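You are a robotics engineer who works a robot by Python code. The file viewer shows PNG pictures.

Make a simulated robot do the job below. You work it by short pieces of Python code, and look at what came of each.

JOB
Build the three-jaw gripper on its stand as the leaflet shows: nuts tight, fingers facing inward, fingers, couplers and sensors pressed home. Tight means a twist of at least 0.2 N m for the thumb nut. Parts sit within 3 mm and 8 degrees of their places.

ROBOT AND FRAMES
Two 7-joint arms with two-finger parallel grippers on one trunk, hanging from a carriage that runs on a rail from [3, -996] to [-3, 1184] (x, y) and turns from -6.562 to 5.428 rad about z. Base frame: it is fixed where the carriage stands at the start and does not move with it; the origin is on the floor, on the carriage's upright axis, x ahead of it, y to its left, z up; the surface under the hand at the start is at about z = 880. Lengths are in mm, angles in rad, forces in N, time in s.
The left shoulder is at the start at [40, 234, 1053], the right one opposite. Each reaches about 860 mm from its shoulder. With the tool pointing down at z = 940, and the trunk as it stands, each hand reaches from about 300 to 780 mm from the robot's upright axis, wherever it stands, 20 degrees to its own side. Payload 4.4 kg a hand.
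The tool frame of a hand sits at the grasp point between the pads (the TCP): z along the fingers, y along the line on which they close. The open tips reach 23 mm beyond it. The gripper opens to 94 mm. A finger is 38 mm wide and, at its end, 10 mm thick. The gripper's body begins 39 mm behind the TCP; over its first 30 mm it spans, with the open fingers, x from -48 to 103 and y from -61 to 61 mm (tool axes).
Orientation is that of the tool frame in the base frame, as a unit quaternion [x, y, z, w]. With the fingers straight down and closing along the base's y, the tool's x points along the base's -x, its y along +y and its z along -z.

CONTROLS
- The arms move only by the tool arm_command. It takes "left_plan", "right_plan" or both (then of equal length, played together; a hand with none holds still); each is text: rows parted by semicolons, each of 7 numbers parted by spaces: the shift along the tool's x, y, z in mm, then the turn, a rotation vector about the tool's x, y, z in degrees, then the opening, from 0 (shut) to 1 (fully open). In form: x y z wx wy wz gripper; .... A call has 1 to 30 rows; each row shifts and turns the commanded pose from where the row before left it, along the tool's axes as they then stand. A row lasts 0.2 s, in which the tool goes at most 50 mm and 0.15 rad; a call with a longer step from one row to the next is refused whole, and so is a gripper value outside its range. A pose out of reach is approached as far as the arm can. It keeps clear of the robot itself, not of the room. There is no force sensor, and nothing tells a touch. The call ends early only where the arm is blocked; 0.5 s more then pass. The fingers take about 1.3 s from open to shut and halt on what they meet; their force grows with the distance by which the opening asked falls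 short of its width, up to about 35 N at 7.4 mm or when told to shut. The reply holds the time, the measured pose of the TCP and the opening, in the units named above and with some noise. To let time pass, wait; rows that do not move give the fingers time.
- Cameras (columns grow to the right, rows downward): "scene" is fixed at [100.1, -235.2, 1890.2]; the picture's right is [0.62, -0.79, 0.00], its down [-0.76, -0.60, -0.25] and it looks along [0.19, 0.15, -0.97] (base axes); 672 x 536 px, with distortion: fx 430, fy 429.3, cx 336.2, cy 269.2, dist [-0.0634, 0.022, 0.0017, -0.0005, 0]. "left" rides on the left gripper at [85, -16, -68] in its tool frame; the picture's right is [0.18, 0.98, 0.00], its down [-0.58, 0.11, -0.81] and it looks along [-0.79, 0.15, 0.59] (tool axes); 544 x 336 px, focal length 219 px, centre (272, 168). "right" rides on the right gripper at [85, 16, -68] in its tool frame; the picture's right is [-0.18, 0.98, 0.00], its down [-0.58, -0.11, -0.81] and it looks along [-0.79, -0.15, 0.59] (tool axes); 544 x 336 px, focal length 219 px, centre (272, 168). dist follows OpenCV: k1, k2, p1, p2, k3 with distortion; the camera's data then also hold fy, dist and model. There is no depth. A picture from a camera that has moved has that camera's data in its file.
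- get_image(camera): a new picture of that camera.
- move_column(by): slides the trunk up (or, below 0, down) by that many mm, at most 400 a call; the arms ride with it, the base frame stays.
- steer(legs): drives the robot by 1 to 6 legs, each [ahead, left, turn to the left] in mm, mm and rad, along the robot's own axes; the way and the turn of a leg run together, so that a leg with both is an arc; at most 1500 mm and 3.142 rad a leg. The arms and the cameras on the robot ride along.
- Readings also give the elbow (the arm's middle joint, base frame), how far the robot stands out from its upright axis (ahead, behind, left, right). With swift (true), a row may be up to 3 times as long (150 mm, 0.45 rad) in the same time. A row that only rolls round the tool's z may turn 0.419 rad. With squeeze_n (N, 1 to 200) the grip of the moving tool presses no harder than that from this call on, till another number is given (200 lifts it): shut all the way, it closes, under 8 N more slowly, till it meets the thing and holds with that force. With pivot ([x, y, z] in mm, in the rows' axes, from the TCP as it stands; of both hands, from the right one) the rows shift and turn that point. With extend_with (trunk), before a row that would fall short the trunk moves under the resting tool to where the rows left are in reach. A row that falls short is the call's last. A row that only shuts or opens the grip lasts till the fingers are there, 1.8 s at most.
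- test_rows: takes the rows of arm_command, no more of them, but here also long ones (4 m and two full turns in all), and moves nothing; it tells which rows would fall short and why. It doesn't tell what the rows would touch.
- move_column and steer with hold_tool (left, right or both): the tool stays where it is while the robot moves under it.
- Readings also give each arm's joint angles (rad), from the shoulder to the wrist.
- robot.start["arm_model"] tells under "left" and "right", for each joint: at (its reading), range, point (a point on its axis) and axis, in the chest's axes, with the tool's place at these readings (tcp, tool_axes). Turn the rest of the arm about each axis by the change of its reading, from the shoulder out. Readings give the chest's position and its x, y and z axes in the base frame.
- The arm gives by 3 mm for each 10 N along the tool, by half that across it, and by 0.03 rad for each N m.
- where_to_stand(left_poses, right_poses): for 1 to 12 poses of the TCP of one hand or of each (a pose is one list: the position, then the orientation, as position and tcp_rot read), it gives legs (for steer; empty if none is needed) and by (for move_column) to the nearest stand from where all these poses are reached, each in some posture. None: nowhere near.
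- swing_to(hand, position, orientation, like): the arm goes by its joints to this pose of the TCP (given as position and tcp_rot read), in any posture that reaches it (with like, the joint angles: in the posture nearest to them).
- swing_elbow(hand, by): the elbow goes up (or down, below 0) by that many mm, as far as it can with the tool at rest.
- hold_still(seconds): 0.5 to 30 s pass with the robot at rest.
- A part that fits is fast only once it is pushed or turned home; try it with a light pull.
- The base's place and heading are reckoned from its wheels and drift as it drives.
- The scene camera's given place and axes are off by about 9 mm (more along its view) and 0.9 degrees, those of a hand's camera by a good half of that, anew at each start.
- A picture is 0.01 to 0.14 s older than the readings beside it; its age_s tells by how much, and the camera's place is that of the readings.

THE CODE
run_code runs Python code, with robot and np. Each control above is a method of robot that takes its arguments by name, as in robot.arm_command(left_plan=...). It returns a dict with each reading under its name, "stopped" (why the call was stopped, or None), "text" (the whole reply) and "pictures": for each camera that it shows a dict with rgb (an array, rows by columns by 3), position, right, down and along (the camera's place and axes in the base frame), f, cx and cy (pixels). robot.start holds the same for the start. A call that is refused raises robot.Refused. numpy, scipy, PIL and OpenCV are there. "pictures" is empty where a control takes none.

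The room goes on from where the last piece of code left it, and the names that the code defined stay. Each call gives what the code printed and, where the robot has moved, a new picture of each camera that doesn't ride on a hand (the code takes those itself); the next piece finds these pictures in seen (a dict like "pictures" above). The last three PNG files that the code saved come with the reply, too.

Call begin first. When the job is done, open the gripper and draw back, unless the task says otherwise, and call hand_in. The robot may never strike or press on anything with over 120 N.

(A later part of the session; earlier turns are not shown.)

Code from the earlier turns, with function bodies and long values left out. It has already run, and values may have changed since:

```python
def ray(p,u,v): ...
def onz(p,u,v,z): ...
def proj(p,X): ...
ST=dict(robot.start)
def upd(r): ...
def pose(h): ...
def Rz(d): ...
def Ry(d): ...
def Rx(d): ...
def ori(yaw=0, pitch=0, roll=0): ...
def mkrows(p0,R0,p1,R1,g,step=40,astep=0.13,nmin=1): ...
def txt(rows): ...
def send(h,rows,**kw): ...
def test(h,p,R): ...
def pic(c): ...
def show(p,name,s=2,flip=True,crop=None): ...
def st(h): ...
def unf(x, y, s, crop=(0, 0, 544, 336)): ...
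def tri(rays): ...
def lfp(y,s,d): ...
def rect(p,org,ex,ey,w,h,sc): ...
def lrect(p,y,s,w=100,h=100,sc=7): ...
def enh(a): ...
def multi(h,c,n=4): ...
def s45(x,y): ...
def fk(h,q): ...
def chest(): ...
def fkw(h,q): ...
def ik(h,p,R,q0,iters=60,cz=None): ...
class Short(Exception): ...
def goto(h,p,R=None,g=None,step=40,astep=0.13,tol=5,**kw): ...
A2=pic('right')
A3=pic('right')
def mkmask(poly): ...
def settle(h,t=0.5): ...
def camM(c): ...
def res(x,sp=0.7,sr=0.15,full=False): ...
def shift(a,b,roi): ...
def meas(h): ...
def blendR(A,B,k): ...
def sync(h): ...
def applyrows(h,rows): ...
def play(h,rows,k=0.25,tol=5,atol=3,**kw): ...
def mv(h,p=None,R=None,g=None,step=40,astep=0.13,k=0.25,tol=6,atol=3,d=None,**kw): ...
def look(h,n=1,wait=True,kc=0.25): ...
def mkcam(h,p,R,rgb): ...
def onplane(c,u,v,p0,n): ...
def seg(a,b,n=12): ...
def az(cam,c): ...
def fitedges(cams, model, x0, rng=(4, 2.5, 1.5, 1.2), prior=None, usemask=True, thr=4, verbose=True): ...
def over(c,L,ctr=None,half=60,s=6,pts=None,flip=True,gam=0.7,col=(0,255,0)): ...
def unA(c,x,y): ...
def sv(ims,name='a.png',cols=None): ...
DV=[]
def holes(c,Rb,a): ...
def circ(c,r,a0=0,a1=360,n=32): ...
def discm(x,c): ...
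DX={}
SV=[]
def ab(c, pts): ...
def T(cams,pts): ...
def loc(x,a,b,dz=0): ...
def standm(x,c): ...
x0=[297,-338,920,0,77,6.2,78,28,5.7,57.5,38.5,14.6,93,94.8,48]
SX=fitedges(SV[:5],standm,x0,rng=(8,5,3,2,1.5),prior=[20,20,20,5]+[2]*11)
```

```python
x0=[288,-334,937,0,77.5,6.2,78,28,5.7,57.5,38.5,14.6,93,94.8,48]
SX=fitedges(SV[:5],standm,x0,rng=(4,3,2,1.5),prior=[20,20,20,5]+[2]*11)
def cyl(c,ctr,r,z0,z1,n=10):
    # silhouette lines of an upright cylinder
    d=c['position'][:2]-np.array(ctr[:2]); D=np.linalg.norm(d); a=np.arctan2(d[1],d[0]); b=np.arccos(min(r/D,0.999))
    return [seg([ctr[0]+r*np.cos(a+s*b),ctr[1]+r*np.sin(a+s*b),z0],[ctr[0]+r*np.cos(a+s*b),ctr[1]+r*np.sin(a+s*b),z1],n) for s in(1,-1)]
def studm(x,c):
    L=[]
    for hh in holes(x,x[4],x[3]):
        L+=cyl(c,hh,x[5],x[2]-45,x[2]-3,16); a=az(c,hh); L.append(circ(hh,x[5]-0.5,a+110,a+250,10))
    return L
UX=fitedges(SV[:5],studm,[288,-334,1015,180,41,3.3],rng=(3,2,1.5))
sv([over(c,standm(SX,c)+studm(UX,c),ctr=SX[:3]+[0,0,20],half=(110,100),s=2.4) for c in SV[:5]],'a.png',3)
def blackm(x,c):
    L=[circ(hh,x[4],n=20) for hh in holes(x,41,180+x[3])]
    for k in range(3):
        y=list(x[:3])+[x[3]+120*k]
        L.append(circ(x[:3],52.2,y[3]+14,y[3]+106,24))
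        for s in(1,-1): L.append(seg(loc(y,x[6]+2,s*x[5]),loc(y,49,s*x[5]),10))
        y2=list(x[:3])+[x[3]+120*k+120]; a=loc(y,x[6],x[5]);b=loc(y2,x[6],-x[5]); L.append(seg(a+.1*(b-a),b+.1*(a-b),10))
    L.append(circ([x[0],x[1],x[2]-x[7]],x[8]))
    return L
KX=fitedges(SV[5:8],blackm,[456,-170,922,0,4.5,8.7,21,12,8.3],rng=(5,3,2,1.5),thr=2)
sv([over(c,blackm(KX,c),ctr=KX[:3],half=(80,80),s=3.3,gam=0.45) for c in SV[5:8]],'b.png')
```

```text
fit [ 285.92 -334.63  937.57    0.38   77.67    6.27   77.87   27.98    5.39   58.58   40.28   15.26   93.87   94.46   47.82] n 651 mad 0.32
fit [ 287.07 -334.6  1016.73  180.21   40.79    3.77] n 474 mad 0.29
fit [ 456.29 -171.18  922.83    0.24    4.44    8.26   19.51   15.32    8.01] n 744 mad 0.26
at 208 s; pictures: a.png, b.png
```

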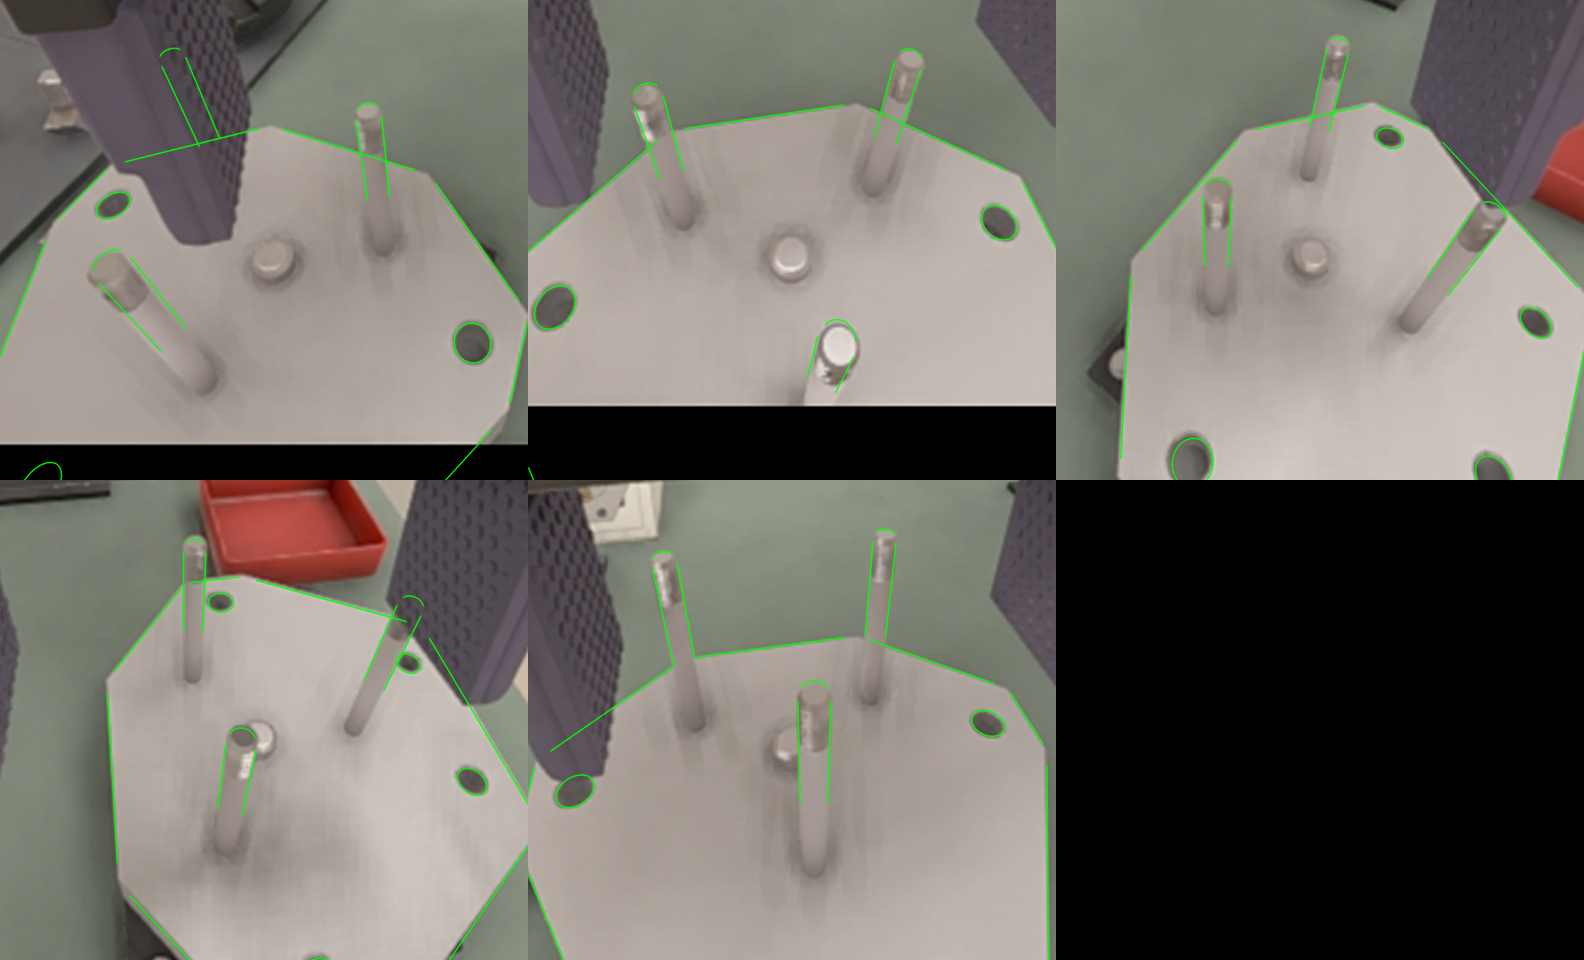

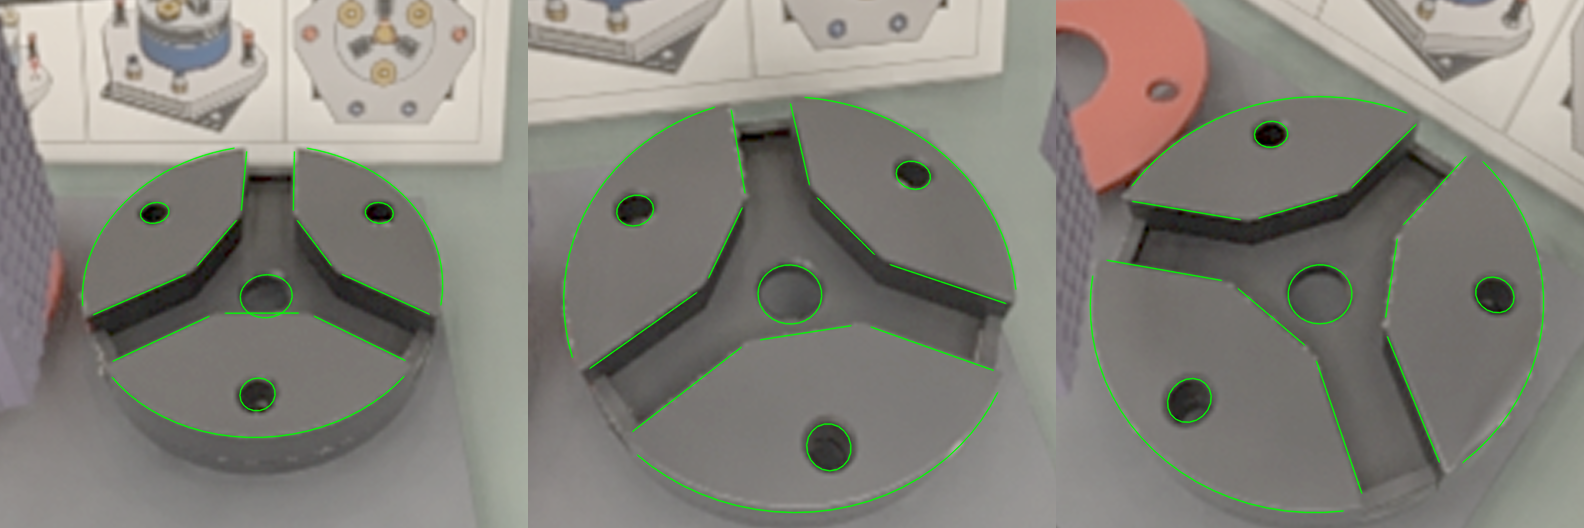

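```python
mv('right',[430,-230,1080],ori(50,-10)); mv('right',[400,-330,1150],ori(90,25))
mv('left',[400,-130,1075],ori(0,0)); st('left'); st('right')
G1=look('right',2); G1l=look('left')
mv('left',None,ori(75,0)); G2=look('right',2); G2l=look('left')
mv('left',None,ori(75,0),g=0.3); mv('left',d=[0,0,0]); G3=look('right',2); G3l=look('left'); print(ST['left_finger_gap'])
show(G1,'a.png',2.5);show(G2,'b.png',2.5);show(G3,'c.png',2.5)
```

```text
time: 211.3
left_position: [330.5, 119.2, 1079.8]
left_tcp_rot: [-0.001, 1.0, 0.0, 0.0]
left_finger_gap: 94.1
left_joint angles: [1.148, 1.07, -1.812, 2.269, 0.998, -1.255, 1.328]
left_elbow: [229.5, 409.1, 1360.6]
right_position: [409.2, -298.1, 1129.2]
right_tcp_rot: [-0.62, 0.774, 0.093, 0.085]
right_finger_gap: 93.9
right_joint angles: [1.899, 0.532, -2.559, 2.101, -1.737, 0.478, -3.004]
right_elbow: [358.5, -547.4, 1532.5]
right hand out of reach, approached as far as the arm can: row 6 (row 6: joint 3, 7 at its end (1 is at the shoulder); short by 8.0 mm and 0.052 rad)
right joints allow a turn about the tool's z of: [6.109, 0.0]
trunk travel left (down, up): [-587.0, 183.0]
robot x, y, heading: [3.8, -138.8, -0.011]
stands out: [474.0, 94.0, 618.0, 489.0]
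chest position: [1.0, -138.2, 1450.7]
chest axes: [[1.0, -0.0095, -0.0001], [0.0095, 1.0, 0.0], [0.0001, 0.0, 1.0]] 
cmd [ 400. -330. 1150.]
Traceback (most recent call last):
  File "code30", line 2, in <module>
    mv('right',[430,-230,1080],ori(50,-10)); mv('right',[400,-330,1150],ori(90,25))
                                             ~~^^^^^^^^^^^^^^^^^^^^^^^^^^^^^^^^^^^^
  File "code24", line 28, in mv
    return play(h,mkrows(p0,R0,np.array(p,float),R,g,step,astep),k,tol,atol,**kw)
  File "code24", line 19, in play
    raise Short('%s off by %.1f mm %.1f deg'%(h,e,ea))
Short: right off by 38.4 mm 16.3 deg
at 211 s; pictures: scene
```

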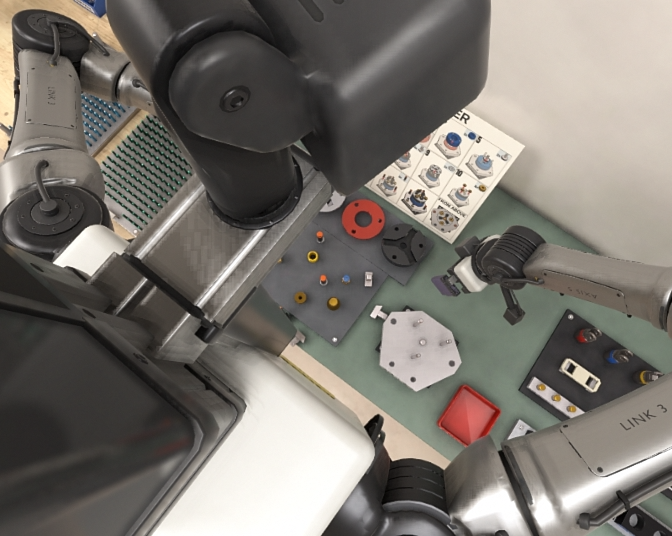

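```python
mv('right',[340,-290,1150],ori(55,22))
mv('left',[400,-130,1075],ori(-20,0)); st('left'); st('right')
G1=look('right',2); G1l=look('left')
mv('left',None,ori(65,0)); G2=look('right',2); G2l=look('left')
mv('left',None,ori(65,0),g=0.3); mv('left',d=[0,0,0]); G3=look('right',2); G3l=look('left'); print(ST['left_finger_gap'])
show(G1,'a.png',2.5);show(G2,'b.png',2.5);show(G3,'c.png',2.5)
```

```text
left [ 398.5 -129.1 1074.5] z [ 0.  0. -1.] y [0.34 0.94 0.  ] gap 94.1 q [1.176, 0.339, -1.742, 1.847, 1.126, -1.398, 1.241] el [378.2, 188.1, 1307.6]
right [ 340.  -288.4 1149.4] z [ 0.21  0.31 -0.93] y [-0.82  0.57  0.  ] gap 93.9 q [1.576, 0.841, -2.176, 2.424, -2.356, 0.909, -2.281] el [305.4, -635.5, 1435.6]
27.7
at 222 s; pictures: scene, a.png, b.png, c.png
```

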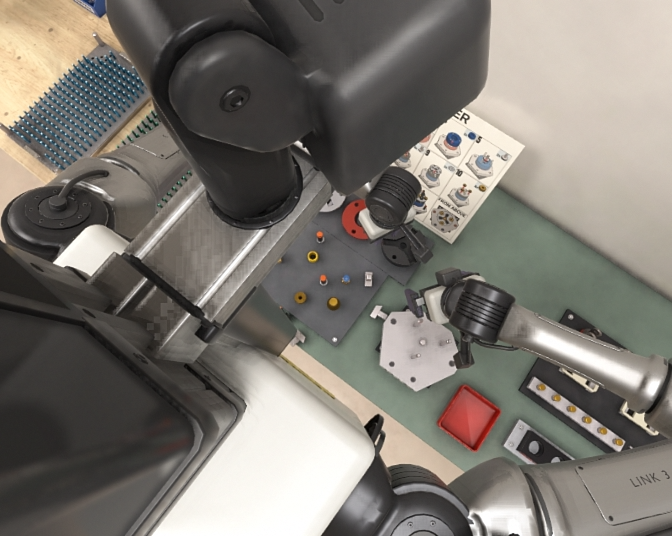

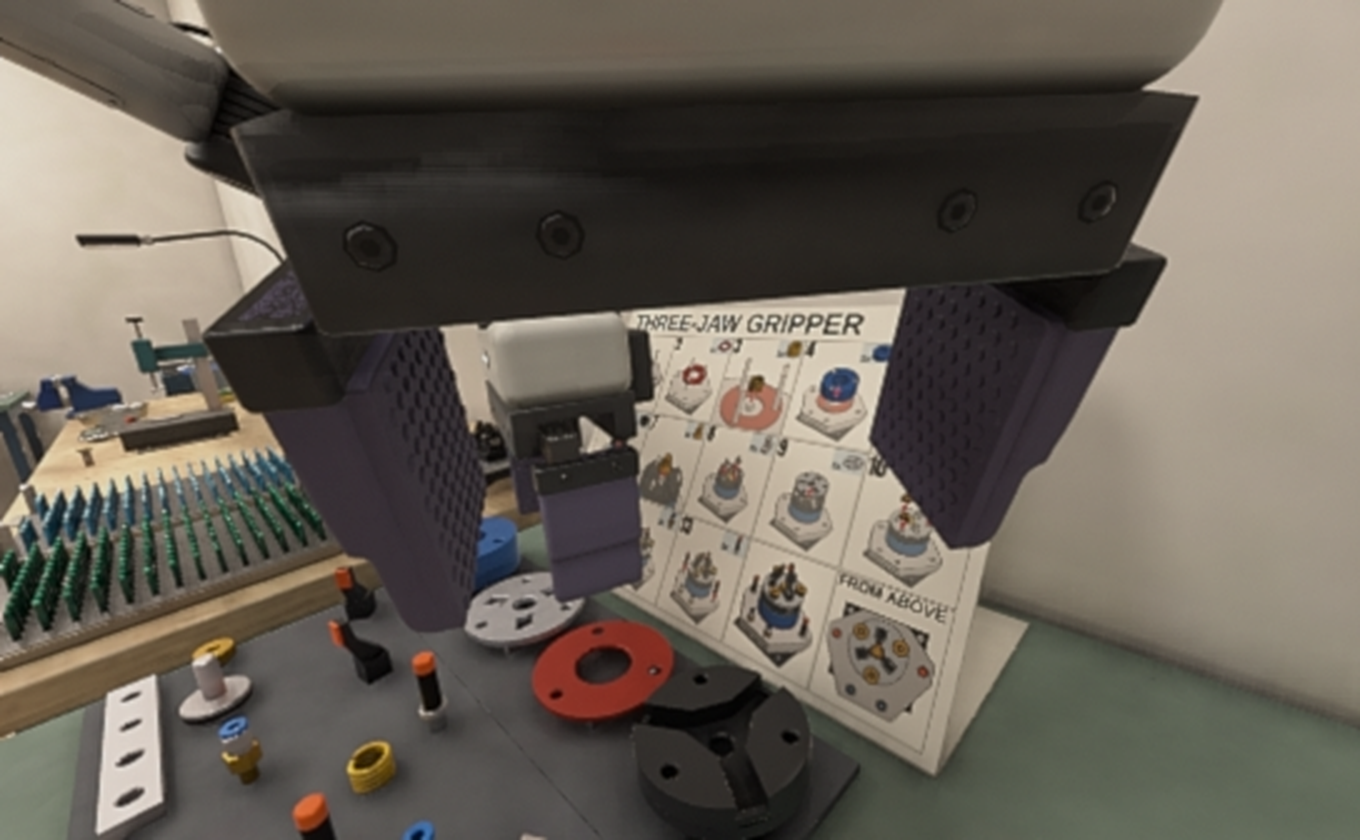

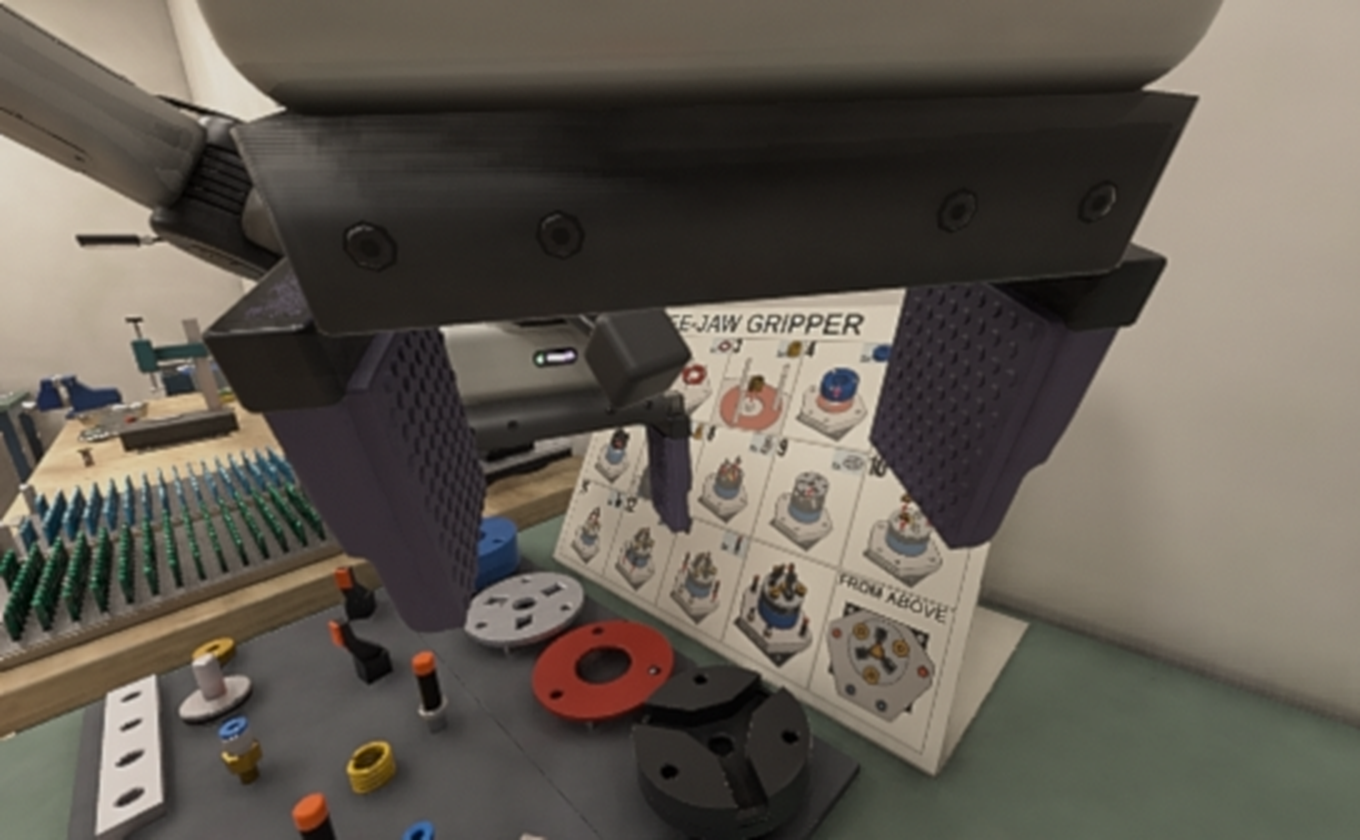

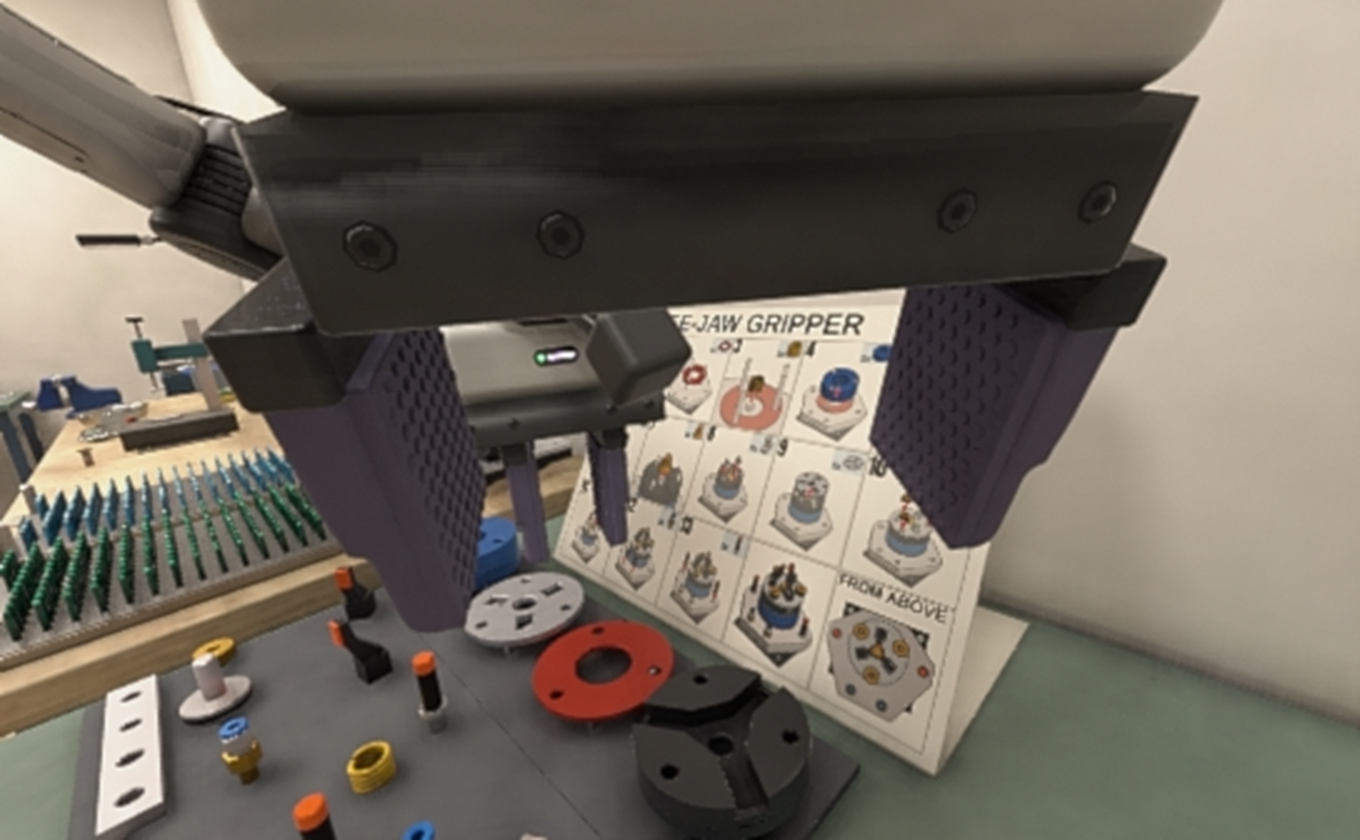

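```python
c=mkcam('right',np.zeros(3),np.eye(3),None)
for xy in [(468,627),(440,630),(412,632),(372,562),(348,555),(265,412),(378,380),(350,395),(340,405),(245,410),(322,332)]: print(xy,onplane(c,*unf(*xy,2.5),[19,0,0],np.array([1,0,0])))
for xy in [(950,547),(975,548),(995,535),(1030,470),(1046,460),(1112,330)]: print(xy,onplane(c,*unf(*xy,2.5),[19,0,0],np.array([1,0,0])))
def intool(l,X): return l['R'].T@(X-l['tcp'])
def ontool(c,xy,l,ax,val):
    n=l['R'][:,ax]; return intool(l,onplane(c,*unf(*xy,2.5),l['tcp']+n*val,n))
for xy,v in [((556,600),-55),((640,578),-55),((540,495),-61),((638,472),-61),((536,468),-61),((512,412),-55),((632,392),-55),((516,457),-55),((636,438),-55),((497,390),-52),((628,370),-52),((650,395),-30)]: print(xy,ontool(G1,xy,G1l,1,v))
def toolbox(l,gap):
    L=[]
    def box(x0,x1,y0,y1,z0,z1):
        for z in(z0,z1): L.append(np.array([[x0,y0,z],[x1,y0,z],[x1,y1,z],[x0,y1,z],[x0,y0,z]],float))
        for x in(x0,x1):
            for y in(y0,y1): L.append(np.array([[x,y,z0],[x,y,z1]],float))
    for s in(1,-1): box(-19,19,s*gap/2,s*(gap/2+10),-30,23)
    box(-29,29,-55,55,-62,-39)
    return [q@l['R'].T+l['tcp'] for q in L]
sv([over(G1,toolbox(G1l,94),half=(55,75),s=5,gam=.6),over(G3,toolbox(G3l,27.7),half=(55,75),s=5,gam=.6)])
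```

```text
(468, 627) [19.   47.56 20.58]
(440, 630) [19.   52.23 20.19]
(412, 632) [19.   56.74 19.53]
(372, 562) [19.   57.33  0.67]
(348, 555) [19.   60.04 -1.55]
(265, 412) [ 19.    60.51 -28.12]
(378, 380) [ 19.    46.57 -31.1 ]
(350, 395) [ 19.    50.37 -29.36]
(340, 405) [ 19.    51.97 -28.07]
(245, 410) [ 19.    62.49 -28.68]
(322, 332) [ 19.    50.44 -38.  ]
(950, 547) [ 19.   -45.83  19.05]
(975, 548) [ 19.   -51.89  20.64]
(995, 535) [ 19.   -55.21  17.43]
(1030, 470) [ 19.   -55.87   0.15]
(1046, 460) [ 19.   -58.27  -1.87]
(1112, 330) [ 19.   -58.16 -27.94]
(556, 600) [ 18.46 -55.    18.6 ]
(640, 578) [-18.51 -55.    19.85]
(540, 495) [ 19.52 -61.   -30.42]
(638, 472) [-20.31 -61.   -31.15]
(536, 468) [ 19.55 -61.   -41.33]
(512, 412) [ 24.44 -55.   -62.7 ]
(632, 392) [-23.   -55.   -63.17]
(516, 457) [ 25.49 -55.   -45.24]
(636, 438) [-22.83 -55.   -43.73]
(497, 390) [ 28.24 -52.   -71.16]
(628, 370) [-23.19 -52.   -71.8 ]
(650, 395) [-39.82 -30.   -55.24]
at 222 s; pictures: a.png
```

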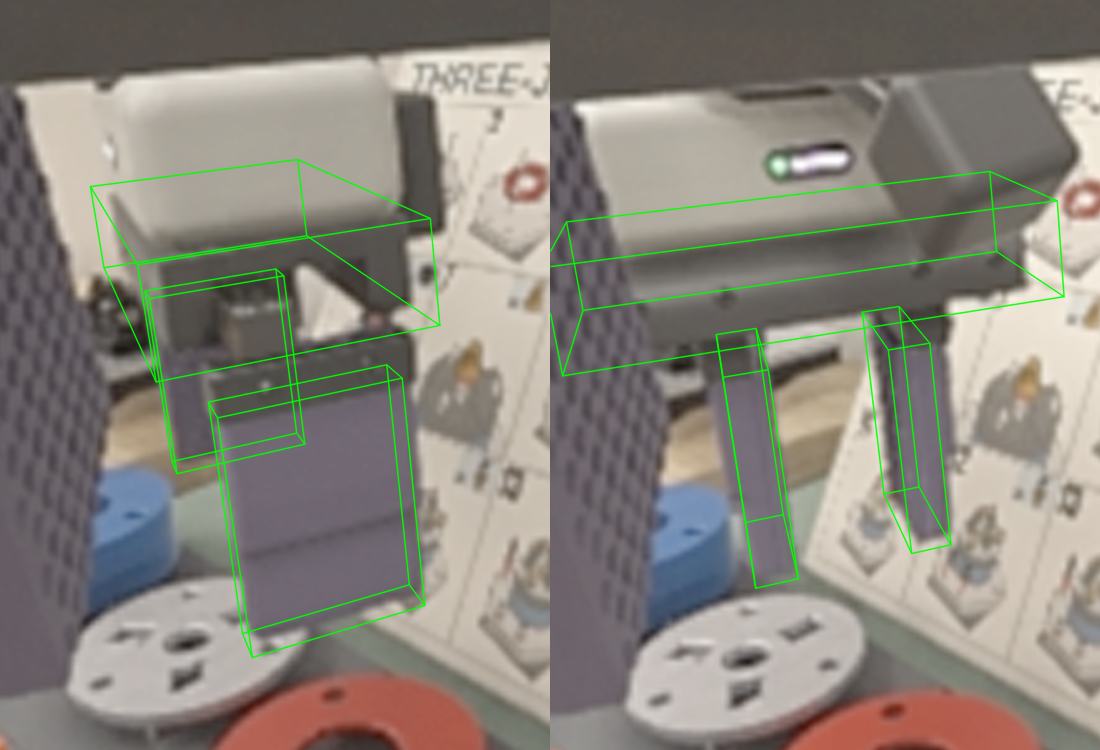

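```python
mv('left',[380,60,1100],ori(20,0),g=1); mv('left',[330,260,1150],ori(0,0))
mv('right',[330,-200,1080],ori(0,0))
PV=[]
for p,yw,pt in [([320,-150,990],0,-10),([250,-120,990],0,-10),([160,-90,985],0,-15),([170,-90,985],-70,-10),([260,-80,990],-80,-10),([320,-130,990],-90,-10),([300,-30,990],0,-10),([260,-20,990],50,-5),([230,-100,990],55,-10)]:
    mv('right',p,ori(yw,pt)); PV.append(look('right',2))
st('right')
sv([c['rgb'][::-1,::-1] for c in PV],'a.png',3)
```

```text
right [229.7 -98.4 990.3] z [-0.1  -0.14 -0.98] y [-0.82  0.57  0.  ] gap 93.9 q [1.117, 0.014, -2.108, 1.857, -2.03, 1.325, -2.077] el [368.2, -354.0, 1270.4]
at 245 s; pictures: scene, a.png
```

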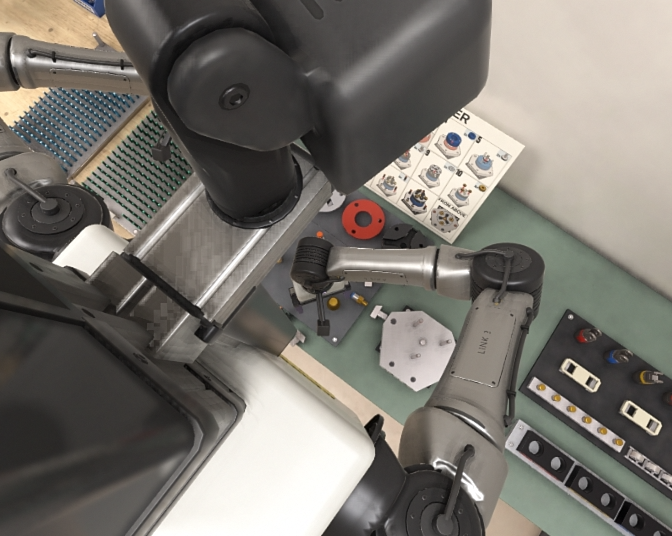

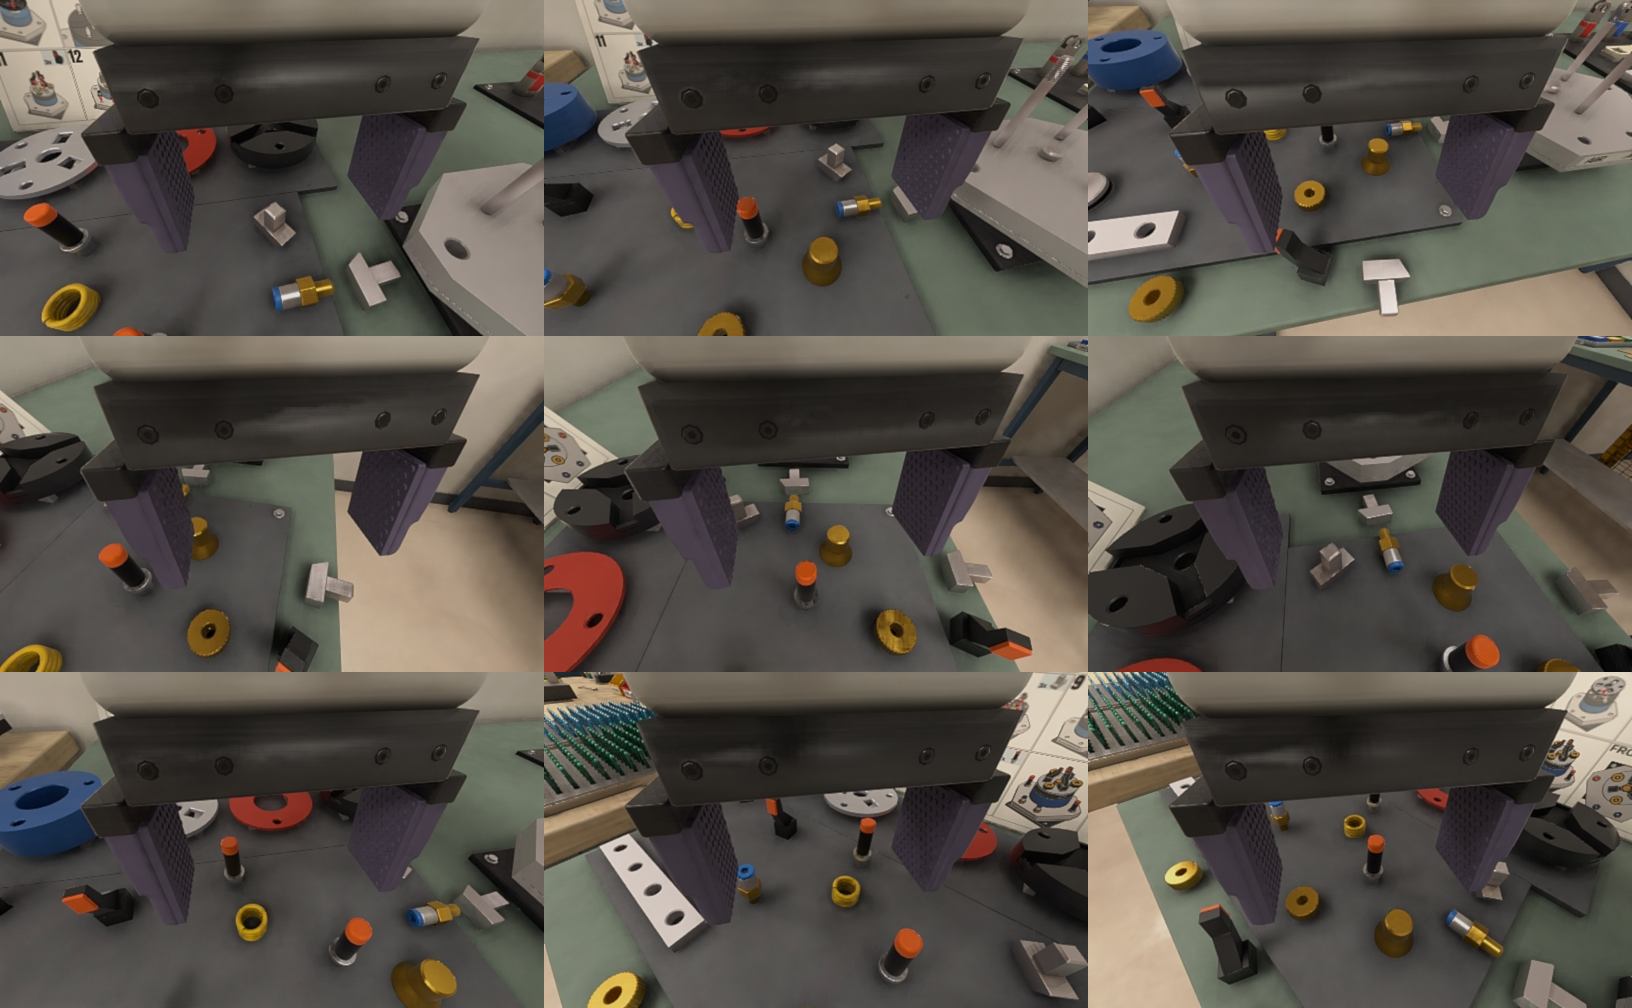

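```python
print([c['tcp'] for c in PV[:2]])
print('blue end',T([PV[0],PV[1],PV[4],PV[5]],[(277,298),(839,209),(792,523),(1395,567)]))
print('stem end',T([PV[0],PV[1],PV[4],PV[5]],[(331,287),(880,204),(794,497),(1385,531)]))
print('sensor2 top',T([PV[1],PV[3],PV[4],PV[6],PV[7],PV[8]],[(747,204),(113,553),(806,570),(358,930),(908,940),(1376,842)]))
print('cone top',T([PV[1],PV[2],PV[4],PV[8]],[(823,248),(1378,146),(838,533),(1398,919)]))
print('old cp2 top',tri([ray(mkcam('right',A2['tcp'],A2['R'],None),*unf(470,715,2.5)),ray(mkcam('right',A3['tcp'],A3['R'],None),*unf(665,321,2.5))]))
for n,X in dict(a=[285,-170,895]).items():
    sv([over(c,None,ctr=X,half=(70,50),s=5,gam=0.6) for c in (PV[0],PV[1],PV[4],PV[5])],'a.png',2)
```

```text
[array([ 318.86, -150.23,  987.93]), array([ 251.04, -119.01,  988.54])]
blue end (array([ 287.81, -144.44,  899.3 ]), [0.3274566797247029, 1.102225526496237, 1.1220036263433142, 0.7433858141210011])
stem end (array([ 287.73, -183.51,  898.33]), [0.2507992535544224, 0.6905247848360271, 0.8502109002276467, 0.5054368828058702])
sensor2 top (array([270.86, -71.45, 945.24]), [1.4055845791226869, 1.054272113774174, 0.8969118330942099, 1.0819995959025452, 0.689586544253129, 0.8657807266861367])
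cone top (array([ 244.91, -119.04,  918.88]), [0.7163445066598195, 1.2395871913752676, 1.2104749703388231, 0.9791600125571429])
old cp2 top (array([ 305.82, -111.34,  929.  ]), [1.202080893998436, 1.202080893998523])
at 245 s; pictures: a.png
```

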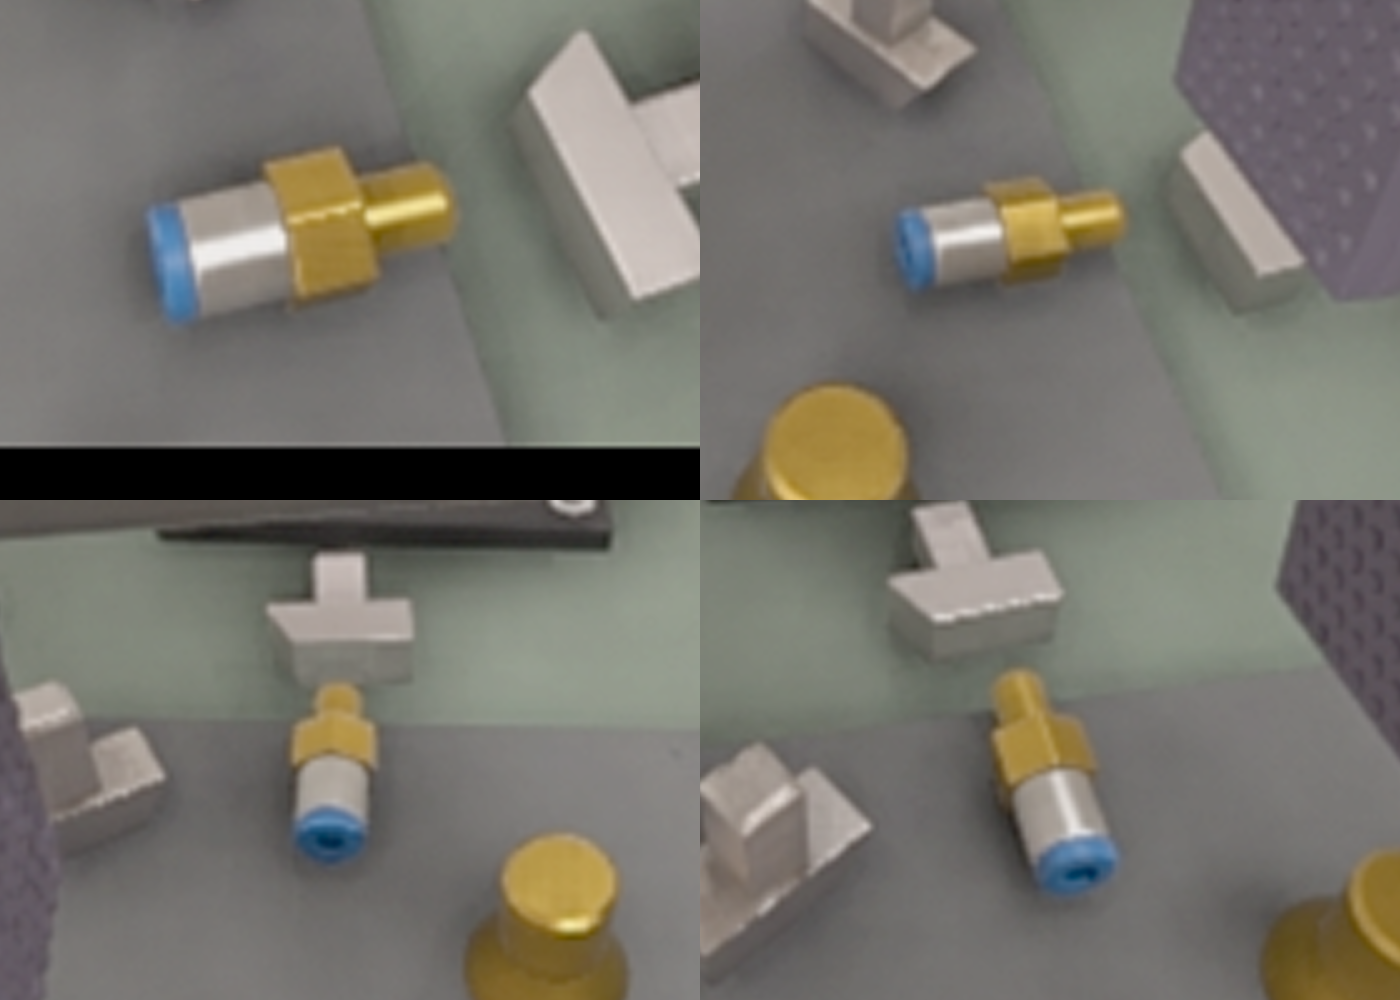

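```python
mv('right',[255,-10,1010],ori(50,-5))
W=[look('right') for i in range(8)]
d=np.std([w['rgb'].astype(float) for w in W],0).mean(-1)
sv([over(W[0],None,ctr=(272,90),half=(180,90),s=3.5),over(dict(W[0],rgb=np.repeat(np.clip(d*15,0,255).astype(np.uint8)[...,None],3,-1)),None,ctr=(272,90),half=(180,90),s=3.5,gam=1)],'a.png',1)
print(ST['time'])
```

```text
250.4
at 250 s; pictures: scene, a.png
```

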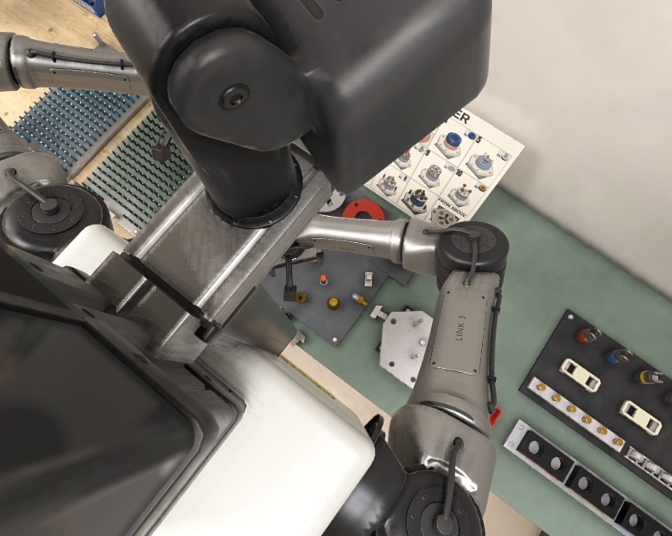

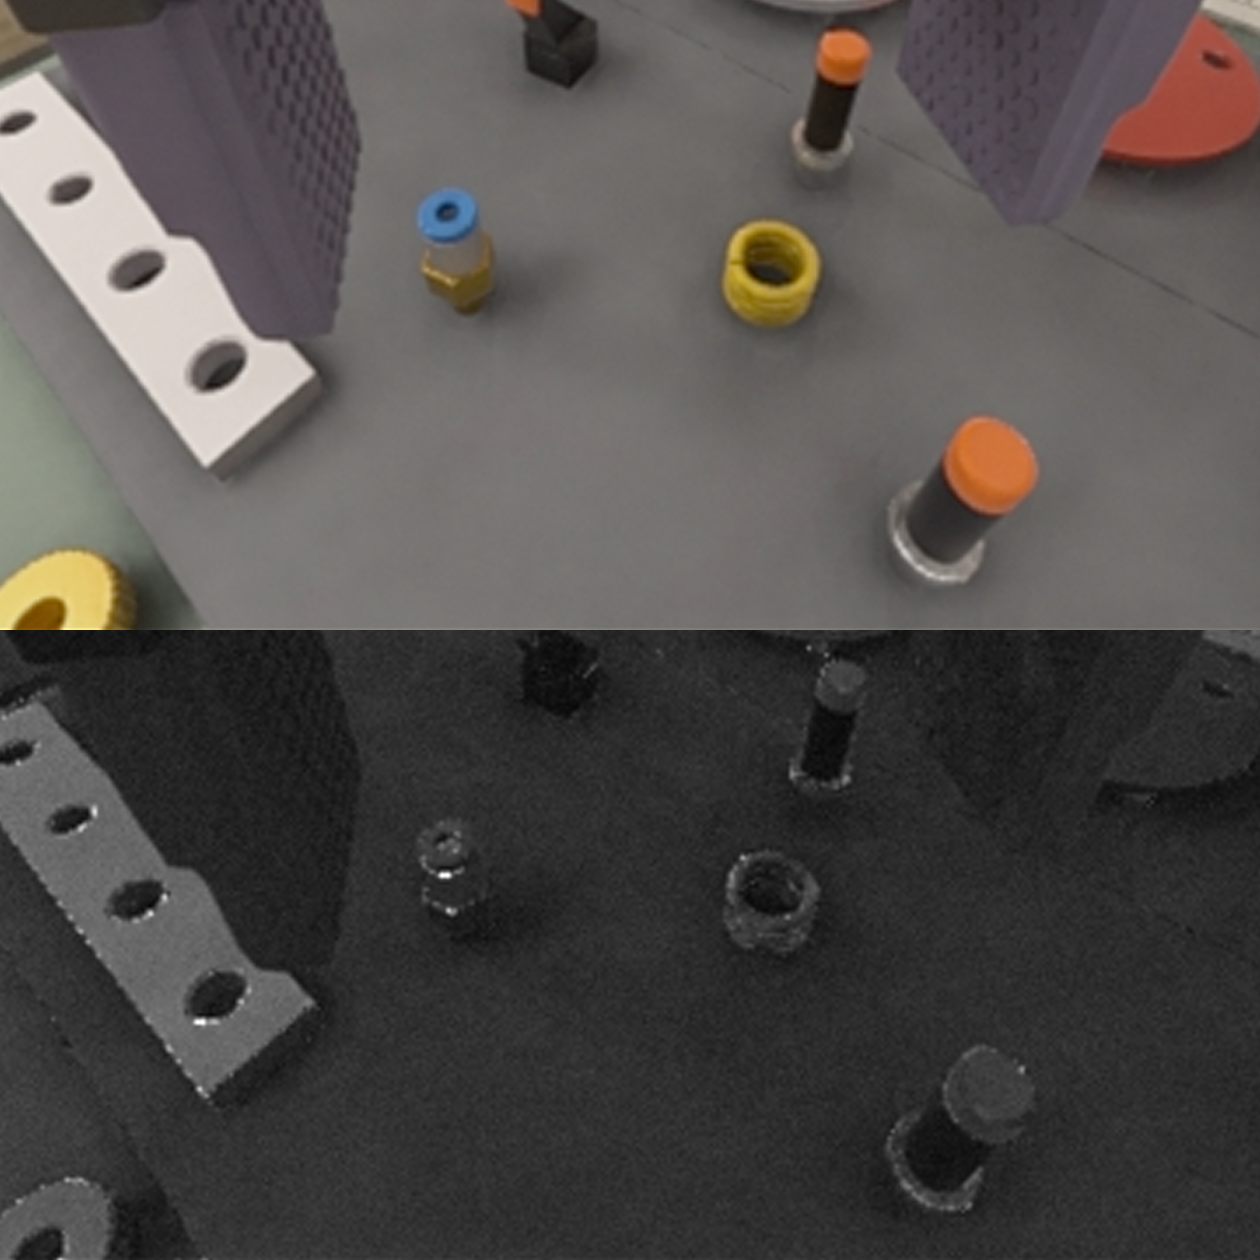

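```python
def matm(x,c):
    y=[x[0],x[1],x[2],x[3]]
    return [seg(loc(y,0,5),loc(y,0,120),30),seg(loc(y,5,0),loc(y,90,0),30)]
cA3=mkcam('right',A3['tcp'],A3['R'],A3['rgb'])
print(tri([ray(PV[2],*unf(1460-1088,222,1)),ray(PV[3],*unf(291,509-336,1)),ray(cA3,*unf(938,592,2.5))]))
def edgem(x,c): return [seg([x[0]+x[2]*0.01*(-120),-220,x[1]],[x[0]+x[2]*0.01*100,0,x[1]],60)]
EX=fitedges([PV[2],PV[3],PV[4],PV[8]],edgem,[118,884,0],rng=(10,6,3,2))
def cylm(x,c,z0=890):
    a=az(c,x); return [circ(x[:3],x[3]),circ([x[0],x[1],z0],x[3],a-70,a+70,14)]+cyl(c,x,x[3],z0+2,x[2]-1,6)
print(T([PV[0],PV[6],PV[7],PV[8]],[(70,303),(252,917),(846,886),(1355,823)]))
print(T([PV[2],PV[3],PV[4],PV[8]],[(1309,193),(208,631),(896,630),(1302,900)]))
sv([over(c,edgem(EX,c),ctr=[125,-100,884],half=(110,80),s=3) for c in (PV[2],PV[3],PV[4],PV[8])],'a.png',2)
```

```text
(array([ 167.65, -182.43,  888.05]), [0.25094322453211976, 0.5902836507081699, 0.3493896710163114])
fit [114.97 872.66  -0.56] n 121 mad 0.17
(array([307.02, -11.61, 903.65]), [1.0747001286753823, 0.8543385616835264, 1.0610567272775766, 0.8197261101865735])
(array([208.09, -49.88, 904.43]), [0.40598029569997807, 0.3817240698506052, 0.6818225682740069, 0.7524192336524443])
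at 250 s; pictures: a.png
```

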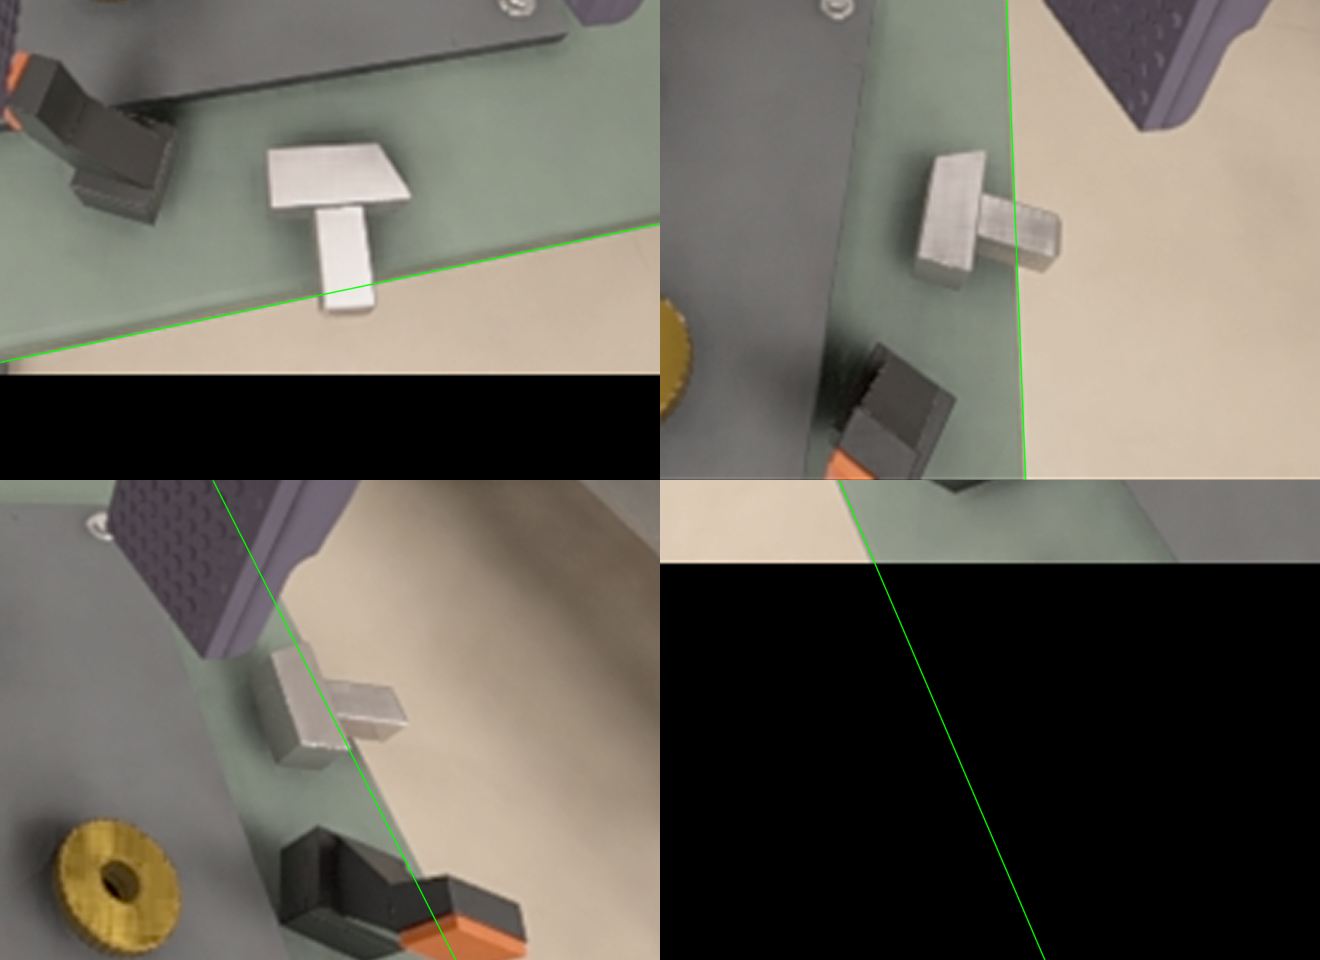

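```python
def grip(h,g,**kw):
    play(h,[[0,0,0,0,0,0,g]],k=0,tol=15,atol=6,**kw); return ST[h+'_finger_gap']
mv('right',[380,-105,1000],ori(0,0)); print(grip('right',0))
CLr=look('right',3)
mv('right',[380,-105,935]); mv('right',[380,-105,917],step=10)
for z in np.arange(915,902,-2.):
    e=mv('right',[380,-105,z],k=0,tol=8); c=look('right',kc=0); print(z,c['tcp'],c['tcp'][2]-z)
    if c['tcp'][2]-z>3: break
mv('right',[380,-105,990],k=0,tol=10); print(meas('right')[0]); 
L=[seg([19,0,-30],[19,0,20],2),seg([19,-9.3,20],[19,9.3,20],2),seg([19,-9.3,0],[19,-9.3,20],2),seg([19,9.3,0],[19,9.3,20],2)]
sv([over(CLr,[l@CLr['R'].T+CLr['tcp'] for l in L],half=(60,80),s=6)])
```

```text
0.1
915.0 [ 379.41 -104.67  915.55] 0.5475439487618132
913.0 [ 379.48 -104.02  912.52] -0.4783898472414876
911.0 [ 379.84 -104.14  911.96] 0.9553486582374262
909.0 [ 379.98 -104.24  911.86] 2.864290509429793
907.0 [ 379.94 -104.18  911.91] 4.908053156687856
[ 379.37 -105.    988.61]
at 262 s; pictures: scene, a.png
```

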